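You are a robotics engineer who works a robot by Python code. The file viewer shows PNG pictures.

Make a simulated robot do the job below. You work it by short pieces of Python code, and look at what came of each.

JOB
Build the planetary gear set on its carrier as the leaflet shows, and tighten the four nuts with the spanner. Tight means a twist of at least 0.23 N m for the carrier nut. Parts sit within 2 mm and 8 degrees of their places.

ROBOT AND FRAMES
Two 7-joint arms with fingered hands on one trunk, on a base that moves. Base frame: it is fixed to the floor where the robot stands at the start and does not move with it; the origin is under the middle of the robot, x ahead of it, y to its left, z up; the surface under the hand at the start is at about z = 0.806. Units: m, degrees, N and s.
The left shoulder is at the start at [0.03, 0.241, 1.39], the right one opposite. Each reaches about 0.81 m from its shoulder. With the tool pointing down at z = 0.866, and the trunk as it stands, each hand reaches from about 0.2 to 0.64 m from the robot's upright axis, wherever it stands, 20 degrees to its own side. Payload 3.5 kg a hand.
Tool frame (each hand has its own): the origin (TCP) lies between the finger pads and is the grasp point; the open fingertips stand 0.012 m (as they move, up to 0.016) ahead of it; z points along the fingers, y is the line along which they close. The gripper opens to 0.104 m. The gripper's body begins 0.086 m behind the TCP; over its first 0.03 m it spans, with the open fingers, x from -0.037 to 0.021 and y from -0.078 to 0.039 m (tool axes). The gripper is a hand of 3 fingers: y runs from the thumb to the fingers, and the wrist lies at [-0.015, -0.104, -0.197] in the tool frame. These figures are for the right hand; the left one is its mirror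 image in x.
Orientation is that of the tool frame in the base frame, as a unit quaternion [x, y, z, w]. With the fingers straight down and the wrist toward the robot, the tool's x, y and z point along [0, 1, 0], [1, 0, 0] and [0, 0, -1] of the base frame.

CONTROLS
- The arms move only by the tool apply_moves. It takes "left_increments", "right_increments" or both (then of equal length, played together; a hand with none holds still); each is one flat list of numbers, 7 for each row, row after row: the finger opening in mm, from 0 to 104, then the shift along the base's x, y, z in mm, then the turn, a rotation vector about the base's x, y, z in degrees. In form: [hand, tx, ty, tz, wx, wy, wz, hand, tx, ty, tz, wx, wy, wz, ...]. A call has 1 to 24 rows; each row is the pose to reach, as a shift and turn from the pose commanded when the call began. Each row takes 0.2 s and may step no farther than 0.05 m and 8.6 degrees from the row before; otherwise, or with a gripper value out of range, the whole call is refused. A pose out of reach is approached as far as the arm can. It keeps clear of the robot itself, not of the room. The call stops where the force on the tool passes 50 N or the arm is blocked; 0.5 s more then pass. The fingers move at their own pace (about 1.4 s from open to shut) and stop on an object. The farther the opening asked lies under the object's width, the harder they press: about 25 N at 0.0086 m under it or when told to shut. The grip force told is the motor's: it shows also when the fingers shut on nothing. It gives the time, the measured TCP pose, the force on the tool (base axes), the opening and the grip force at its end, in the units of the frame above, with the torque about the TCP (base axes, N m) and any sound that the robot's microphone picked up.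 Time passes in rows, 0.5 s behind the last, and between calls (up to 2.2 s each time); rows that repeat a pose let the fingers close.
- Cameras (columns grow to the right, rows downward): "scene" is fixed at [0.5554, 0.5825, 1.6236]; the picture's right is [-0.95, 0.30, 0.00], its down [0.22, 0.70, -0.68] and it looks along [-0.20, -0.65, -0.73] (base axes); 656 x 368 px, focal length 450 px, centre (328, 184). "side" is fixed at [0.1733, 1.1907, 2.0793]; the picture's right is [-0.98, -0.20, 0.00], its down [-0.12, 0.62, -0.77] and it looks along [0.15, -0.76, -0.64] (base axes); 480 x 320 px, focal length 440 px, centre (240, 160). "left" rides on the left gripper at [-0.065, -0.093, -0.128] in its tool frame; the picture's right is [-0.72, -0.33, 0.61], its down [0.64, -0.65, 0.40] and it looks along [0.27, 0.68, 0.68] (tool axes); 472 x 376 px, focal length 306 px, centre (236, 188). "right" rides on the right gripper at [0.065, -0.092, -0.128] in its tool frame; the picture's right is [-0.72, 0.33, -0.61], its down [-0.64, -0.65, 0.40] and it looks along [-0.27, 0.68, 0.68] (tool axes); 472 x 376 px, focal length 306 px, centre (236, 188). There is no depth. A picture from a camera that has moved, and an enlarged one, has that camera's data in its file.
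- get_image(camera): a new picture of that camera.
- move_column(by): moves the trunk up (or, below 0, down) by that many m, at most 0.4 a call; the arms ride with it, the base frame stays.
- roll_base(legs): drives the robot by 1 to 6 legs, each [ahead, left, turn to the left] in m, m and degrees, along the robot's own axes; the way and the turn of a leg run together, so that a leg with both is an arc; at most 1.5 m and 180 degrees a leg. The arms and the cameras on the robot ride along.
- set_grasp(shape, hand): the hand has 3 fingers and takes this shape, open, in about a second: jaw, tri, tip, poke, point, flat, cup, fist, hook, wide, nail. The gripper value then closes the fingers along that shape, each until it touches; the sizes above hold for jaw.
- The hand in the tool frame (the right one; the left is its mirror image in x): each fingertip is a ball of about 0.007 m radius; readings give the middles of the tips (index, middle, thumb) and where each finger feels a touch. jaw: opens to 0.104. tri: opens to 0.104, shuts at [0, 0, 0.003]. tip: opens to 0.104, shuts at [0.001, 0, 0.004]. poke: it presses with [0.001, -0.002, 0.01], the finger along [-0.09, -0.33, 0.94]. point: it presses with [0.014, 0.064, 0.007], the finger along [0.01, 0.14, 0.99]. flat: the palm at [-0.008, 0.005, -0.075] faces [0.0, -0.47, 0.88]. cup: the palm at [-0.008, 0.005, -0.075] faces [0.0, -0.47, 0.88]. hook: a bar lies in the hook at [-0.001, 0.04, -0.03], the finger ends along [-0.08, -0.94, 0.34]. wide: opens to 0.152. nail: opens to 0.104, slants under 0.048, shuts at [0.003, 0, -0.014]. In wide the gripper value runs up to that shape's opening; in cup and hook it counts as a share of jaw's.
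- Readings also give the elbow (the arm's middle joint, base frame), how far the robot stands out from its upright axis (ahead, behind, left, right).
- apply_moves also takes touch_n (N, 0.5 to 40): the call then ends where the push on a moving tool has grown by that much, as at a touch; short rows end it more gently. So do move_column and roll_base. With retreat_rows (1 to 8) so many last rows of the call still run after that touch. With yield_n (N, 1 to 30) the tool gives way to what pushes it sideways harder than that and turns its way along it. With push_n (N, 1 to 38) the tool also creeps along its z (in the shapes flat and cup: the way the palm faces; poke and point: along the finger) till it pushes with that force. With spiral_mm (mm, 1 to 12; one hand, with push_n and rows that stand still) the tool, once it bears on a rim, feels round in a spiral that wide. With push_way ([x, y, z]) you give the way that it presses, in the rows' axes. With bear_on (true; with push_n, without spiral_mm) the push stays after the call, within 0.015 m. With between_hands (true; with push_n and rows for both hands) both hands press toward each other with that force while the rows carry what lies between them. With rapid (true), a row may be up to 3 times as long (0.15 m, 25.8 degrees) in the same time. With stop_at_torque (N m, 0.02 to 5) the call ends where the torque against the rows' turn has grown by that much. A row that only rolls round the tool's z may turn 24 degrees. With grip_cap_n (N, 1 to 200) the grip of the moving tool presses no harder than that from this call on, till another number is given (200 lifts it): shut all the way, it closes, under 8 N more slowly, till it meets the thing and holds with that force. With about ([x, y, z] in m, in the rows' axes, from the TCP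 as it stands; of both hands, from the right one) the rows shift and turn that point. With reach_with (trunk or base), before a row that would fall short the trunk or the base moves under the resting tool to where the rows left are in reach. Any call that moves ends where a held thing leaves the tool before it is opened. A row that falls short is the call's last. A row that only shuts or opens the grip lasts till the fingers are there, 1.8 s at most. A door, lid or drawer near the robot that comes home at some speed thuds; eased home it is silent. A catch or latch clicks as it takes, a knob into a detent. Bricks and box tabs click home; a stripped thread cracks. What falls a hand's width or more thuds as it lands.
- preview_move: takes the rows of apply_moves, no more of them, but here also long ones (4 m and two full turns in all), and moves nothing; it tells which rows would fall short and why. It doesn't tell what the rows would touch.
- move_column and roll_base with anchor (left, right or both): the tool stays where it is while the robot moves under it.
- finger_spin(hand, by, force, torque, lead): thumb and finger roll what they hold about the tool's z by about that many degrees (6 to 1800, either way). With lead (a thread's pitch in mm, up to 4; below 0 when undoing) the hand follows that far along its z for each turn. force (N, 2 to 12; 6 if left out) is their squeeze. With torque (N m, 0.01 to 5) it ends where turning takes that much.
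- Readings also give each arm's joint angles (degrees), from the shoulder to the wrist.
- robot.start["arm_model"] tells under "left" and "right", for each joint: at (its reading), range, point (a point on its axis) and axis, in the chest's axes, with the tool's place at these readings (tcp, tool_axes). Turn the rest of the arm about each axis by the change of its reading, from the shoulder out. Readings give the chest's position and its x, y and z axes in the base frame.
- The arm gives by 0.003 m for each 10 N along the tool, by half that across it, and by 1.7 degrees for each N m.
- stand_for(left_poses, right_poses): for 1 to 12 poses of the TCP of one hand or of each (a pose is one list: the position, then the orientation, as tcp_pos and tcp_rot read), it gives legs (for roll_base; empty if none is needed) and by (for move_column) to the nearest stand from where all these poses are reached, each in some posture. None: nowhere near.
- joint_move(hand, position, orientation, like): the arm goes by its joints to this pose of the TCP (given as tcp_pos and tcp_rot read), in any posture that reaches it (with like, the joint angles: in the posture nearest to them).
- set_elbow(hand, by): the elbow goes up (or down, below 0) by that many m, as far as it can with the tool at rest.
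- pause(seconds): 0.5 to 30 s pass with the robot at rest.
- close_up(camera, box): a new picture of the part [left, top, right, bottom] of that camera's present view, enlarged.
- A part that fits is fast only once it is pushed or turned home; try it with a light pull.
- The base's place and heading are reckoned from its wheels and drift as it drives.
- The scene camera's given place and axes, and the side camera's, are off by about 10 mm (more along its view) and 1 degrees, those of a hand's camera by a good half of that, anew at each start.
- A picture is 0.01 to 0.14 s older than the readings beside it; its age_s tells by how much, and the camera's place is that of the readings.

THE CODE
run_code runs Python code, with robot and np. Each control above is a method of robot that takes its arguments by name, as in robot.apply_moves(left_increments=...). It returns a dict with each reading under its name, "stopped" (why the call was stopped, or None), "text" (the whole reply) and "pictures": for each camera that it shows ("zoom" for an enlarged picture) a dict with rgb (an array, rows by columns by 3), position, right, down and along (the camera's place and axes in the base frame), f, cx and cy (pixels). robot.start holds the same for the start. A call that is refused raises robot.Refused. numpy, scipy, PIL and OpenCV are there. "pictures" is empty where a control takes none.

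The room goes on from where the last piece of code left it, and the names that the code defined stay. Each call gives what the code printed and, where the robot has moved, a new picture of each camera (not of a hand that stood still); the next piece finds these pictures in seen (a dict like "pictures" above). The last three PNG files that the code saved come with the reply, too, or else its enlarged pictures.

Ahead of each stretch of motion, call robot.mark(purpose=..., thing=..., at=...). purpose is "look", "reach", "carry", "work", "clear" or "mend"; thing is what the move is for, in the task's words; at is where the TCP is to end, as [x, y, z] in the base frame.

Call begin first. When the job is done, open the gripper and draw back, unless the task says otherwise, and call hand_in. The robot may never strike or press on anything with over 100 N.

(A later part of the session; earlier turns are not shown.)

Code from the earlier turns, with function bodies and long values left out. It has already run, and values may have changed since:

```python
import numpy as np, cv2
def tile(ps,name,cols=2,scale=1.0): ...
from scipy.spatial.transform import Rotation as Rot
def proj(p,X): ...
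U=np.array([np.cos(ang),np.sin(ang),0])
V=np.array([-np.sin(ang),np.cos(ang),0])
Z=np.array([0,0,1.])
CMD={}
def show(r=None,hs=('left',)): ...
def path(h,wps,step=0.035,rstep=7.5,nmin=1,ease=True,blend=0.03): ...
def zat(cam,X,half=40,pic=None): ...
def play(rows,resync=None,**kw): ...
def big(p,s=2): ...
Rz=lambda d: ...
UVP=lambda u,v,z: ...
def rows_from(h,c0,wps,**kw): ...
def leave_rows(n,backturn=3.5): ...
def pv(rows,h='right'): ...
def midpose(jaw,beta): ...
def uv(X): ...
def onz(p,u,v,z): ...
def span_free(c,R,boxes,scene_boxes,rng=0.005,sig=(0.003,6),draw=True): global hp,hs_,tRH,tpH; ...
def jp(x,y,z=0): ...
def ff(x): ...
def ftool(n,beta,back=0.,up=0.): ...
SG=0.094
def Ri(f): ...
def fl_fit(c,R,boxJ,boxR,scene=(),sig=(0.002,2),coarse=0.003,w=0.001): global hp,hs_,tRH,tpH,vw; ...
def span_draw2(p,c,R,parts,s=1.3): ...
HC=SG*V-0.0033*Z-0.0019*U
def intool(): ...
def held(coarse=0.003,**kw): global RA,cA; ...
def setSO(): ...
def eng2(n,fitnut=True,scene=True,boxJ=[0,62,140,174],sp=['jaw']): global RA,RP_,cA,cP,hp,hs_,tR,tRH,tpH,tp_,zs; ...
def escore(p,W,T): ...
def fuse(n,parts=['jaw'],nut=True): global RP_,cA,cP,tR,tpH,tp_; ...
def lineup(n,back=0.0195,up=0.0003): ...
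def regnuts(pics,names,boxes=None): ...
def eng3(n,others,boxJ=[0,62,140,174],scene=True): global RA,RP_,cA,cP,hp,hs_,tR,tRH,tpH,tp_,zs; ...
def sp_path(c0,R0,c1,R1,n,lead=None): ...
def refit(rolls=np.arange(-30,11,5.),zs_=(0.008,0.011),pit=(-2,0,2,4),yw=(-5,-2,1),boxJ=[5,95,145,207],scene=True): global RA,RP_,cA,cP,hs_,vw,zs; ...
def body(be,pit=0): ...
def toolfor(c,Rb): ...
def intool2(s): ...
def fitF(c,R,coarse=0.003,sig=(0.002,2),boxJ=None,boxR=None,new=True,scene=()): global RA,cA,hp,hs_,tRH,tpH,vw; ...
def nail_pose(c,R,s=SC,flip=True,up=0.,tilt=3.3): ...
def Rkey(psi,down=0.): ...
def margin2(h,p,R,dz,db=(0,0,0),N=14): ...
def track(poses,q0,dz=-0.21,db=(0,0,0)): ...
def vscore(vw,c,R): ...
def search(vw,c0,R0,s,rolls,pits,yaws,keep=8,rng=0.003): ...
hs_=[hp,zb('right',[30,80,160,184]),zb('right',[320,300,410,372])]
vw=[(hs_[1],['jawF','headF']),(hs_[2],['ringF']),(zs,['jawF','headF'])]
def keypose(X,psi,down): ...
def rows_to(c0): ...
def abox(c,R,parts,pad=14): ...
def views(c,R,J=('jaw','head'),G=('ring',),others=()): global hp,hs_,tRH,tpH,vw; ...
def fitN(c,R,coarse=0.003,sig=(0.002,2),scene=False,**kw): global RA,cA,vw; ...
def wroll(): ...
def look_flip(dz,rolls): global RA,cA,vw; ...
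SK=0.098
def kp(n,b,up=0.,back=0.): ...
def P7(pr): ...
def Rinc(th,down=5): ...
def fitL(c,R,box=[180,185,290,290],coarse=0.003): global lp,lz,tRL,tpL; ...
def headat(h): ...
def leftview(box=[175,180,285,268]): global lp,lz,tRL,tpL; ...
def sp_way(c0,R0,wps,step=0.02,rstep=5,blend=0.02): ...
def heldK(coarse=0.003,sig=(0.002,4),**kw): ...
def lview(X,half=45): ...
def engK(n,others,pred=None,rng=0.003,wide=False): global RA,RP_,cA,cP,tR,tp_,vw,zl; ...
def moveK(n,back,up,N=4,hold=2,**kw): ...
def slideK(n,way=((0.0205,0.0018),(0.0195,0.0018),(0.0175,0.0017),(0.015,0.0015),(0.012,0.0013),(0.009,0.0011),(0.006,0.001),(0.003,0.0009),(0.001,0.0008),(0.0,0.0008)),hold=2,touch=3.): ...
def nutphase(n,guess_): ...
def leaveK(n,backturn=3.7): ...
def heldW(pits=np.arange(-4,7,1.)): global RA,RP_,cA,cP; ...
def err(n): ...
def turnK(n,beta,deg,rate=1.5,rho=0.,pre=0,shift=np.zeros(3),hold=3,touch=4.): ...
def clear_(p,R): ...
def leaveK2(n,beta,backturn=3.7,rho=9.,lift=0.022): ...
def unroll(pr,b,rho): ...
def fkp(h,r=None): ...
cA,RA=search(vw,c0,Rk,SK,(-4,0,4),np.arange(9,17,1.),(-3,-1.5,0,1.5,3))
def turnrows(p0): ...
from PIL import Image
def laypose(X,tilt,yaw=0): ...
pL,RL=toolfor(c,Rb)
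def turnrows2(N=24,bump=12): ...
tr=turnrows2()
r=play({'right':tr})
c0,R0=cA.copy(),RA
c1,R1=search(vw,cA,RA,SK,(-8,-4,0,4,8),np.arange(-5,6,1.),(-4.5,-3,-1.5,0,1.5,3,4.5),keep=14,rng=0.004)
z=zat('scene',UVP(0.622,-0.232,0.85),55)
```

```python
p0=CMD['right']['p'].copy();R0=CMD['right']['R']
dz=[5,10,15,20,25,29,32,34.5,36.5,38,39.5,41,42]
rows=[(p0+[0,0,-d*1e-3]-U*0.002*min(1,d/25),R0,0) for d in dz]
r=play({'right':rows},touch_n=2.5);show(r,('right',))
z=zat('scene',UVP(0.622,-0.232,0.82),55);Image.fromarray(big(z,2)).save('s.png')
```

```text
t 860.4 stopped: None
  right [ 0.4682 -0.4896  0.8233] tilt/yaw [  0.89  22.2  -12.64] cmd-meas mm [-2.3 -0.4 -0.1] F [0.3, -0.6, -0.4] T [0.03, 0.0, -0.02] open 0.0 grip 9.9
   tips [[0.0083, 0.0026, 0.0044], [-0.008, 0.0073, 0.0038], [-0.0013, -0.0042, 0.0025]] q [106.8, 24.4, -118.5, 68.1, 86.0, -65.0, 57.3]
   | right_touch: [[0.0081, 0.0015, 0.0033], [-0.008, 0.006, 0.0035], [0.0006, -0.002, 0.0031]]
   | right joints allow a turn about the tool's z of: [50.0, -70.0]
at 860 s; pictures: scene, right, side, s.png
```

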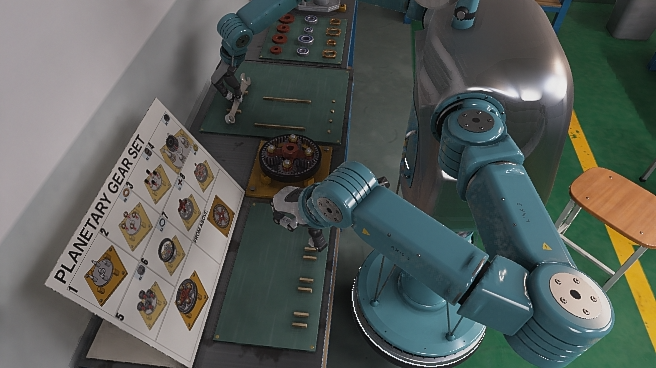

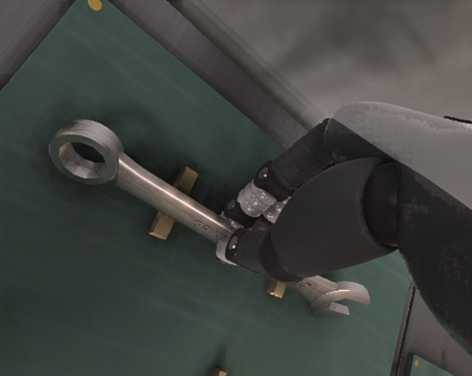

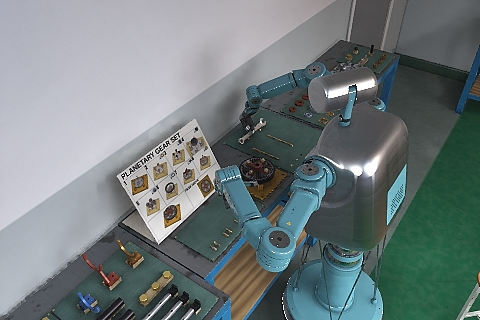

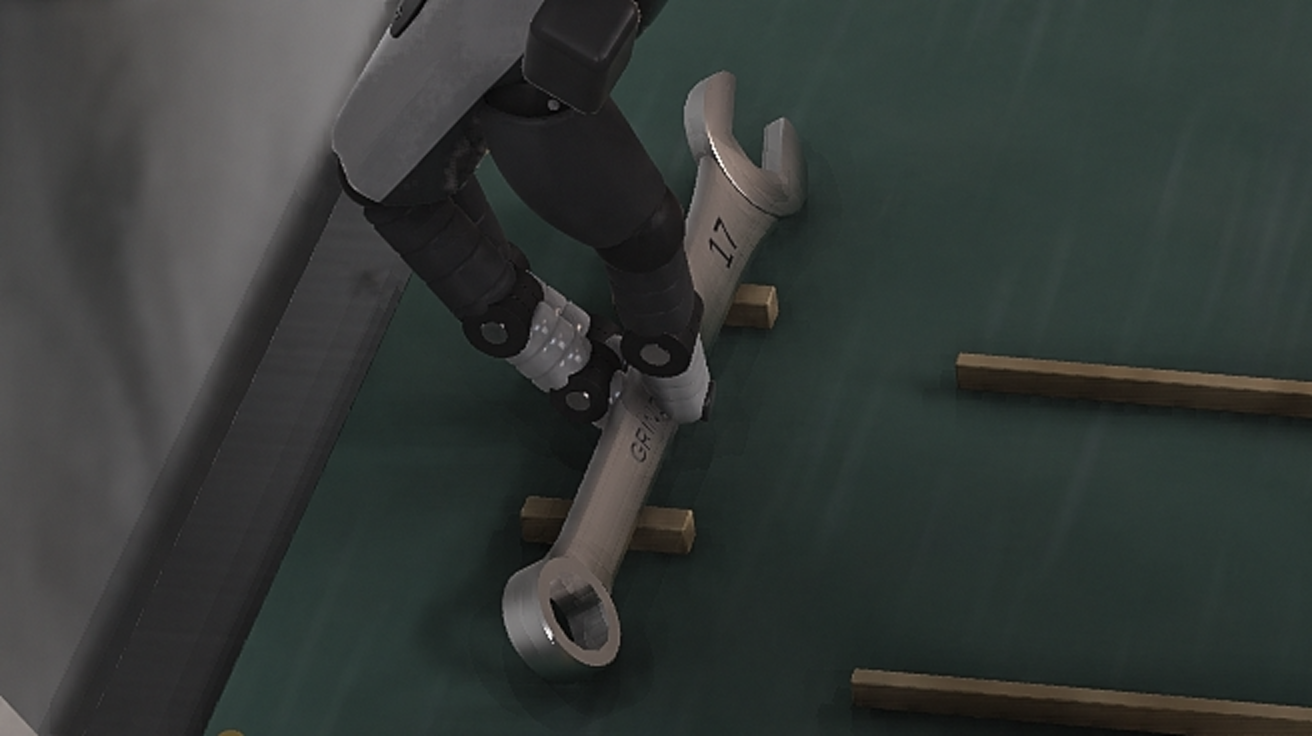

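```python
p0=CMD['right']['p'].copy();R0=CMD['right']['R']
pe=p0+[0,0,0.075]-U*0.01
robot.mark(purpose='clear',thing='spanner',at=[float(x) for x in np.round(pe,4)])
seq=[(5,0.3),(9,1),(13,1.8),(17,2.6),(22,3.6),(27,4.6),(32,5.8),(36,7),(38,8.5),(38,13),(38,22),(38,36),(38,52),(38,66),(38,75)]
rows=[(p0+[0,0,d*1e-3]-U*0.01*max(0,(d-22)/53),R0,g) for g,d in seq]
r=play({'right':rows});show(r,('right',))
z=zat('scene',UVP(0.622,-0.232,0.82),55);Image.fromarray(big(z,2)).save('s.png')
```

```text
t 865.1 stopped: None
  right [ 0.4574 -0.4857  0.8976] tilt/yaw [  0.89  22.2  -12.64] cmd-meas mm [-0.6 -0.3  0.6] F [-0.2, -0.9, -0.1] T [0.02, -0.01, 0.02] open 0.0365 grip 0.0
   tips [[0.0088, 0.0268, 0.004], [-0.0088, 0.0262, 0.0041], [-0.0002, -0.0257, 0.0034]] q [116.2, 27.7, -117.2, 75.1, 89.8, -71.9, 57.3]
   | right joints allow a turn about the tool's z of: [70.0, -80.0]
at 865 s; pictures: scene, right, side, s.png
```

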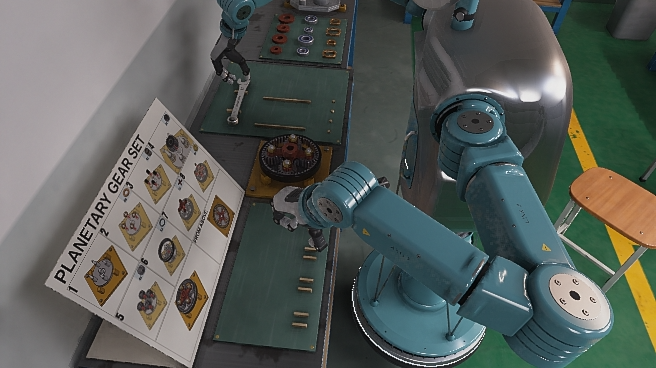

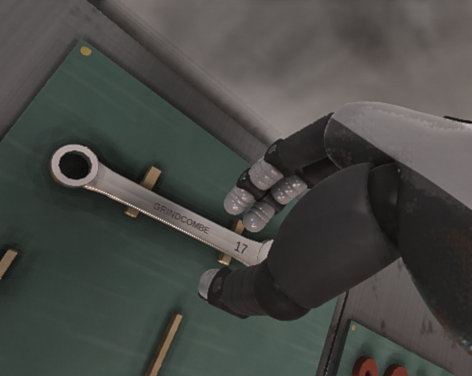

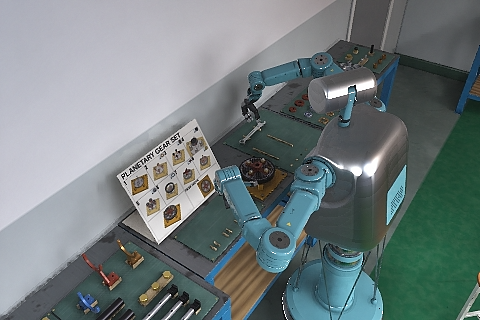

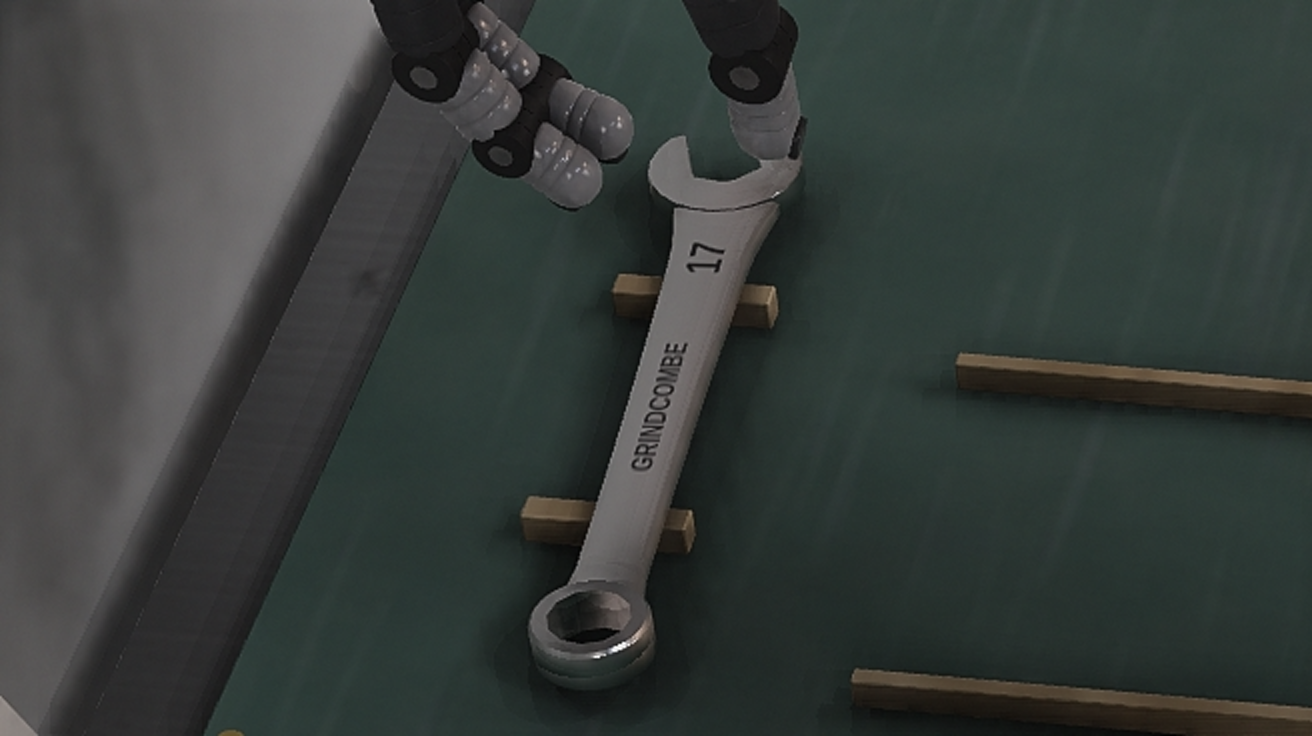

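```python
p0=CMD['right']['p'].copy();R0=CMD['right']['R']
pe=p0+[0,0,0.07]-U*0.09-V*0.02
Re=Rot.from_rotvec(V*np.radians(-12))*R0
print('z axis',np.round([Re.apply(Z)@U,Re.apply(Z)@V,Re.apply(Z)[2]],2))
rows=path('right',[(pe,Re,54)])
t=pv(rows);print(t)
if t.startswith('every row is in reach'):
    robot.mark(purpose='clear',thing='spanner',at=[float(x) for x in np.round(pe,4)])
    r=play({'right':rows});show(r,('right',))
z=zat('scene',UVP(0.46,-0.0,0.85),55);Image.fromarray(big(z,2)).save('s.png')
a=robot.get_image(camera='scene')['pictures']['scene']['rgb'];b=robot.start['pictures']['scene']['rgb']
Image.fromarray(np.vstack([cv2.resize(b,None,fx=1.6,fy=1.6,interpolation=cv2.INTER_CUBIC),cv2.resize(a,None,fx=1.6,fy=1.6,interpolation=cv2.INTER_CUBIC)])).save('c.png')
a=robot.get_image(camera='side')['pictures']['side']['rgb'];b=robot.start['pictures']['side']['rgb']
Image.fromarray(np.vstack([cv2.resize(b,None,fx=2,fy=2,interpolation=cv2.INTER_CUBIC),cv2.resize(a,None,fx=2,fy=2,interpolation=cv2.INTER_CUBIC)])).save('d.png')
```

```text
z axis [-0.18 -0.06 -0.98]
every row is in reach
right fingertips at the last pose, as now bent (base frame): [[0.392, -0.477, 0.959], [0.381, -0.49, 0.961], [0.346, -0.453, 0.969]]
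t 866.6 stopped: None
  right [ 0.3686 -0.4677  0.9682] tilt/yaw [ -1.37  10.64 -13.15] cmd-meas mm [-2.2 -0.1 -0. ] F [-0.1, -0.5, -0.3] T [0.02, 0.0, -0.01] open 0.0529 grip 0.1
   tips [[0.0081, 0.0335, 0.0046], [-0.0087, 0.0343, 0.0041], [0.0007, -0.034, 0.0029]] q [133.8, 46.9, -119.0, 114.7, 79.0, -75.8, 78.3]
   | right joints allow a turn about the tool's z of: [130.0, -160.0]
at 867 s; pictures: scene, right, side, s.png, c.png, d.png
```

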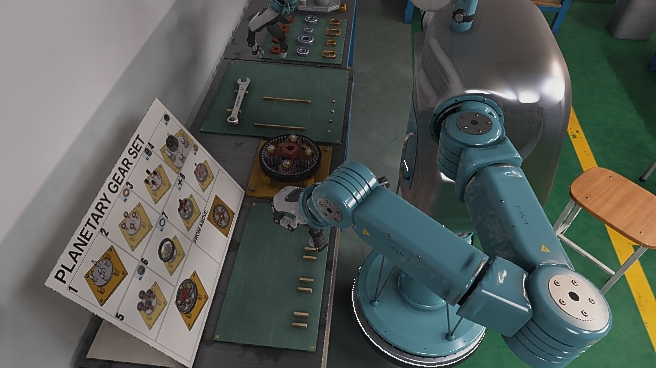

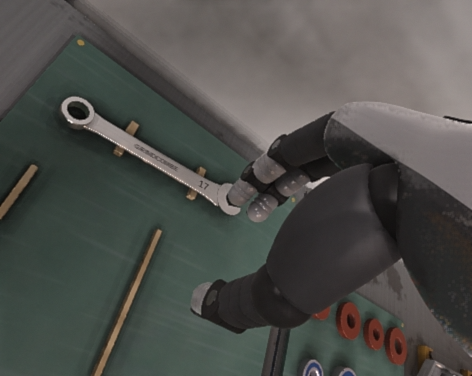

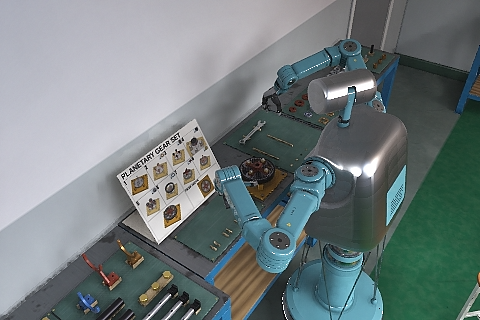

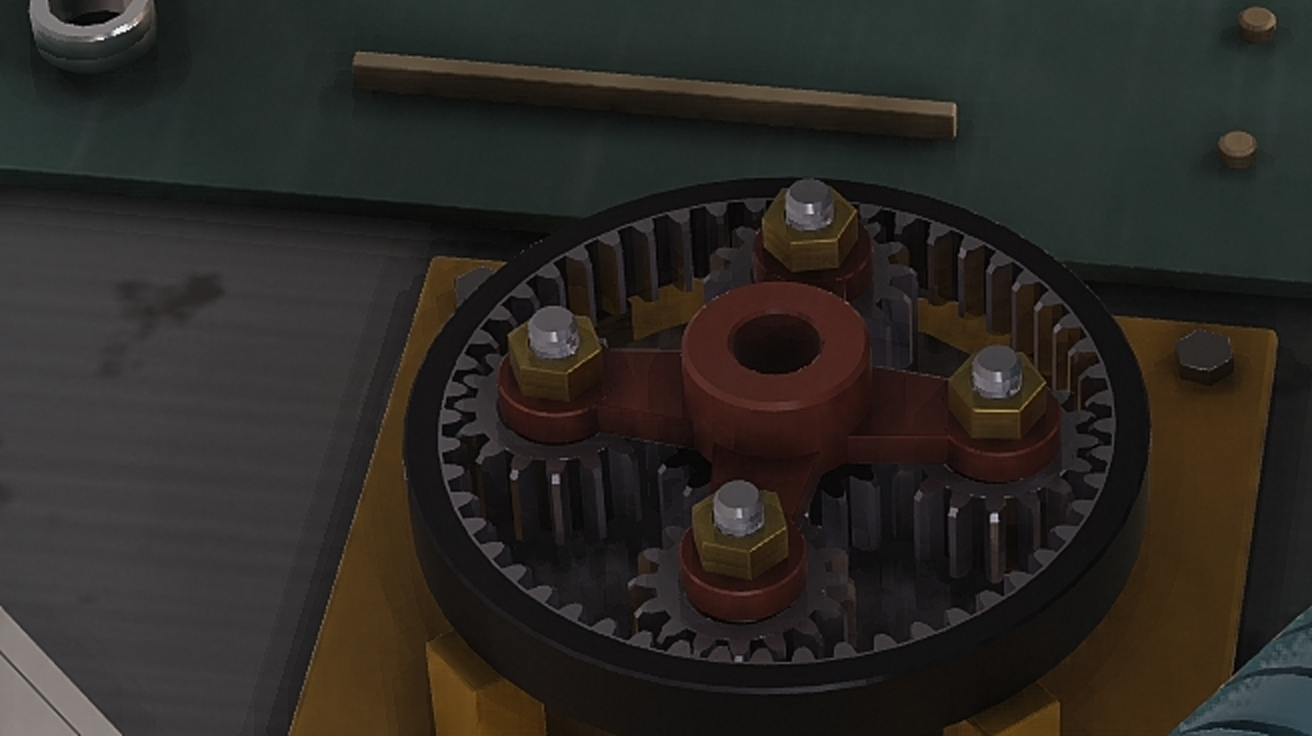

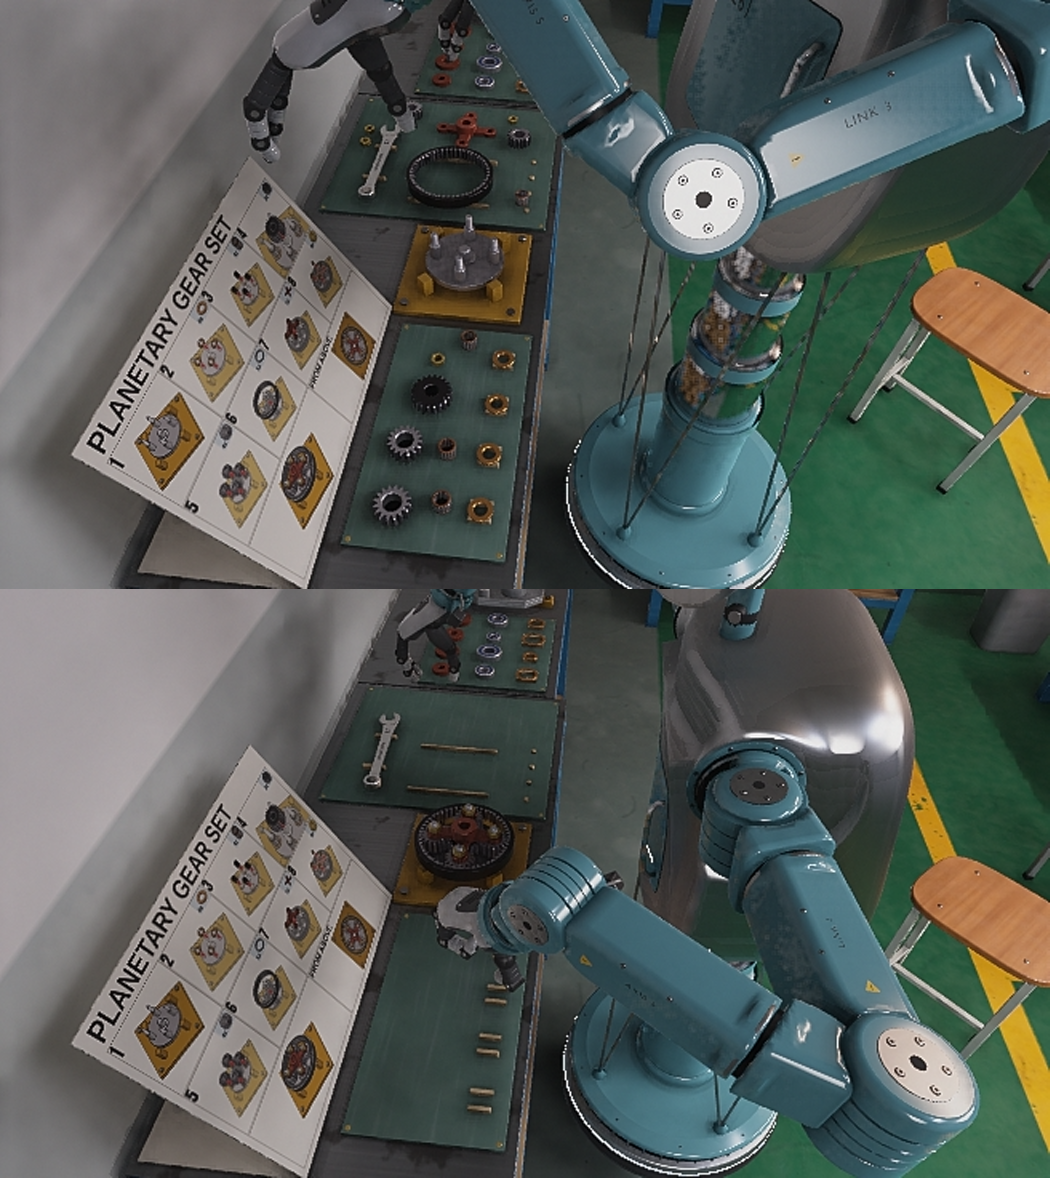

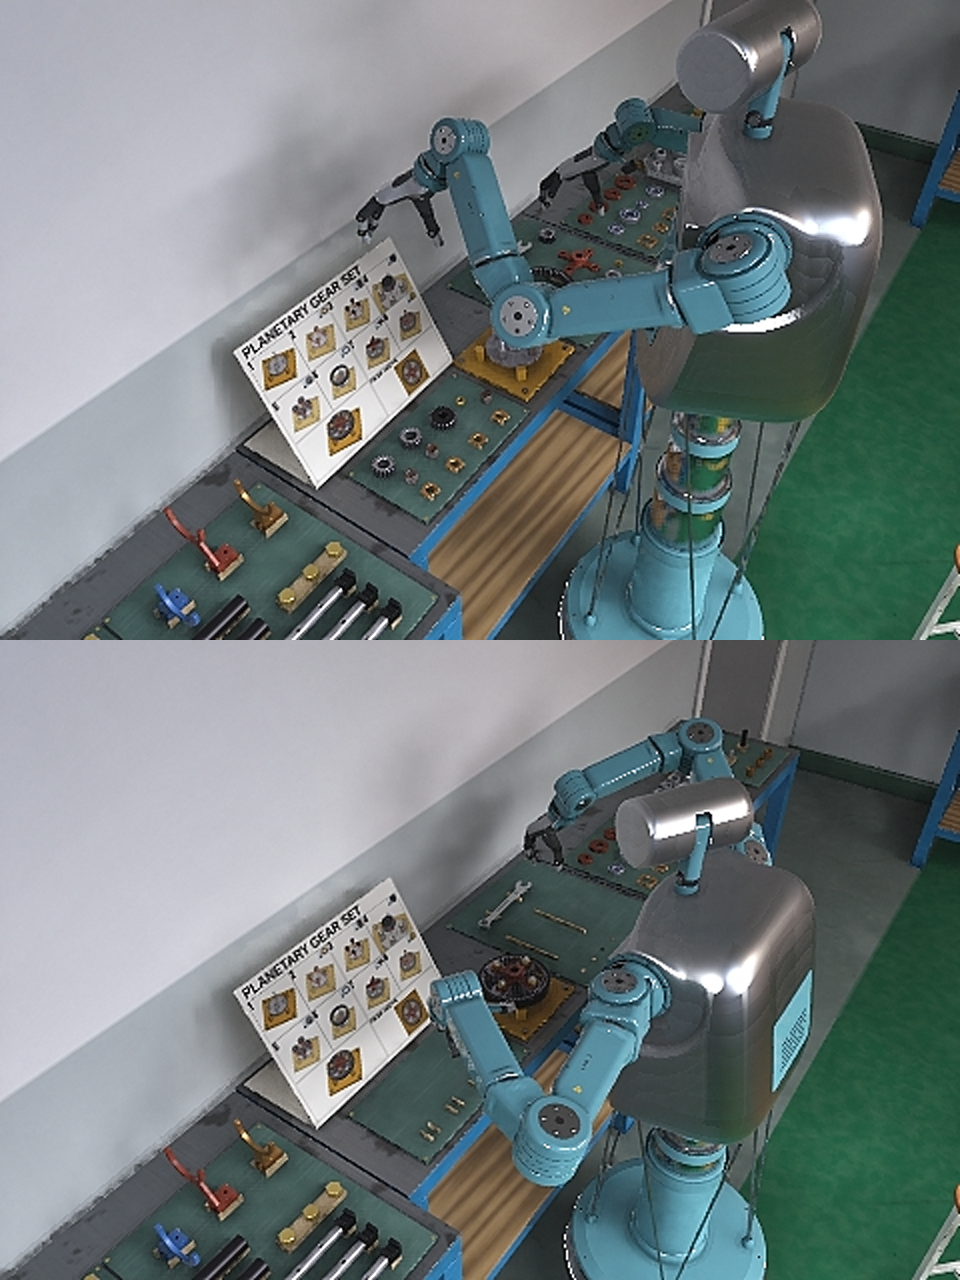

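Request:
hand_in()

```text
Handed in.
```

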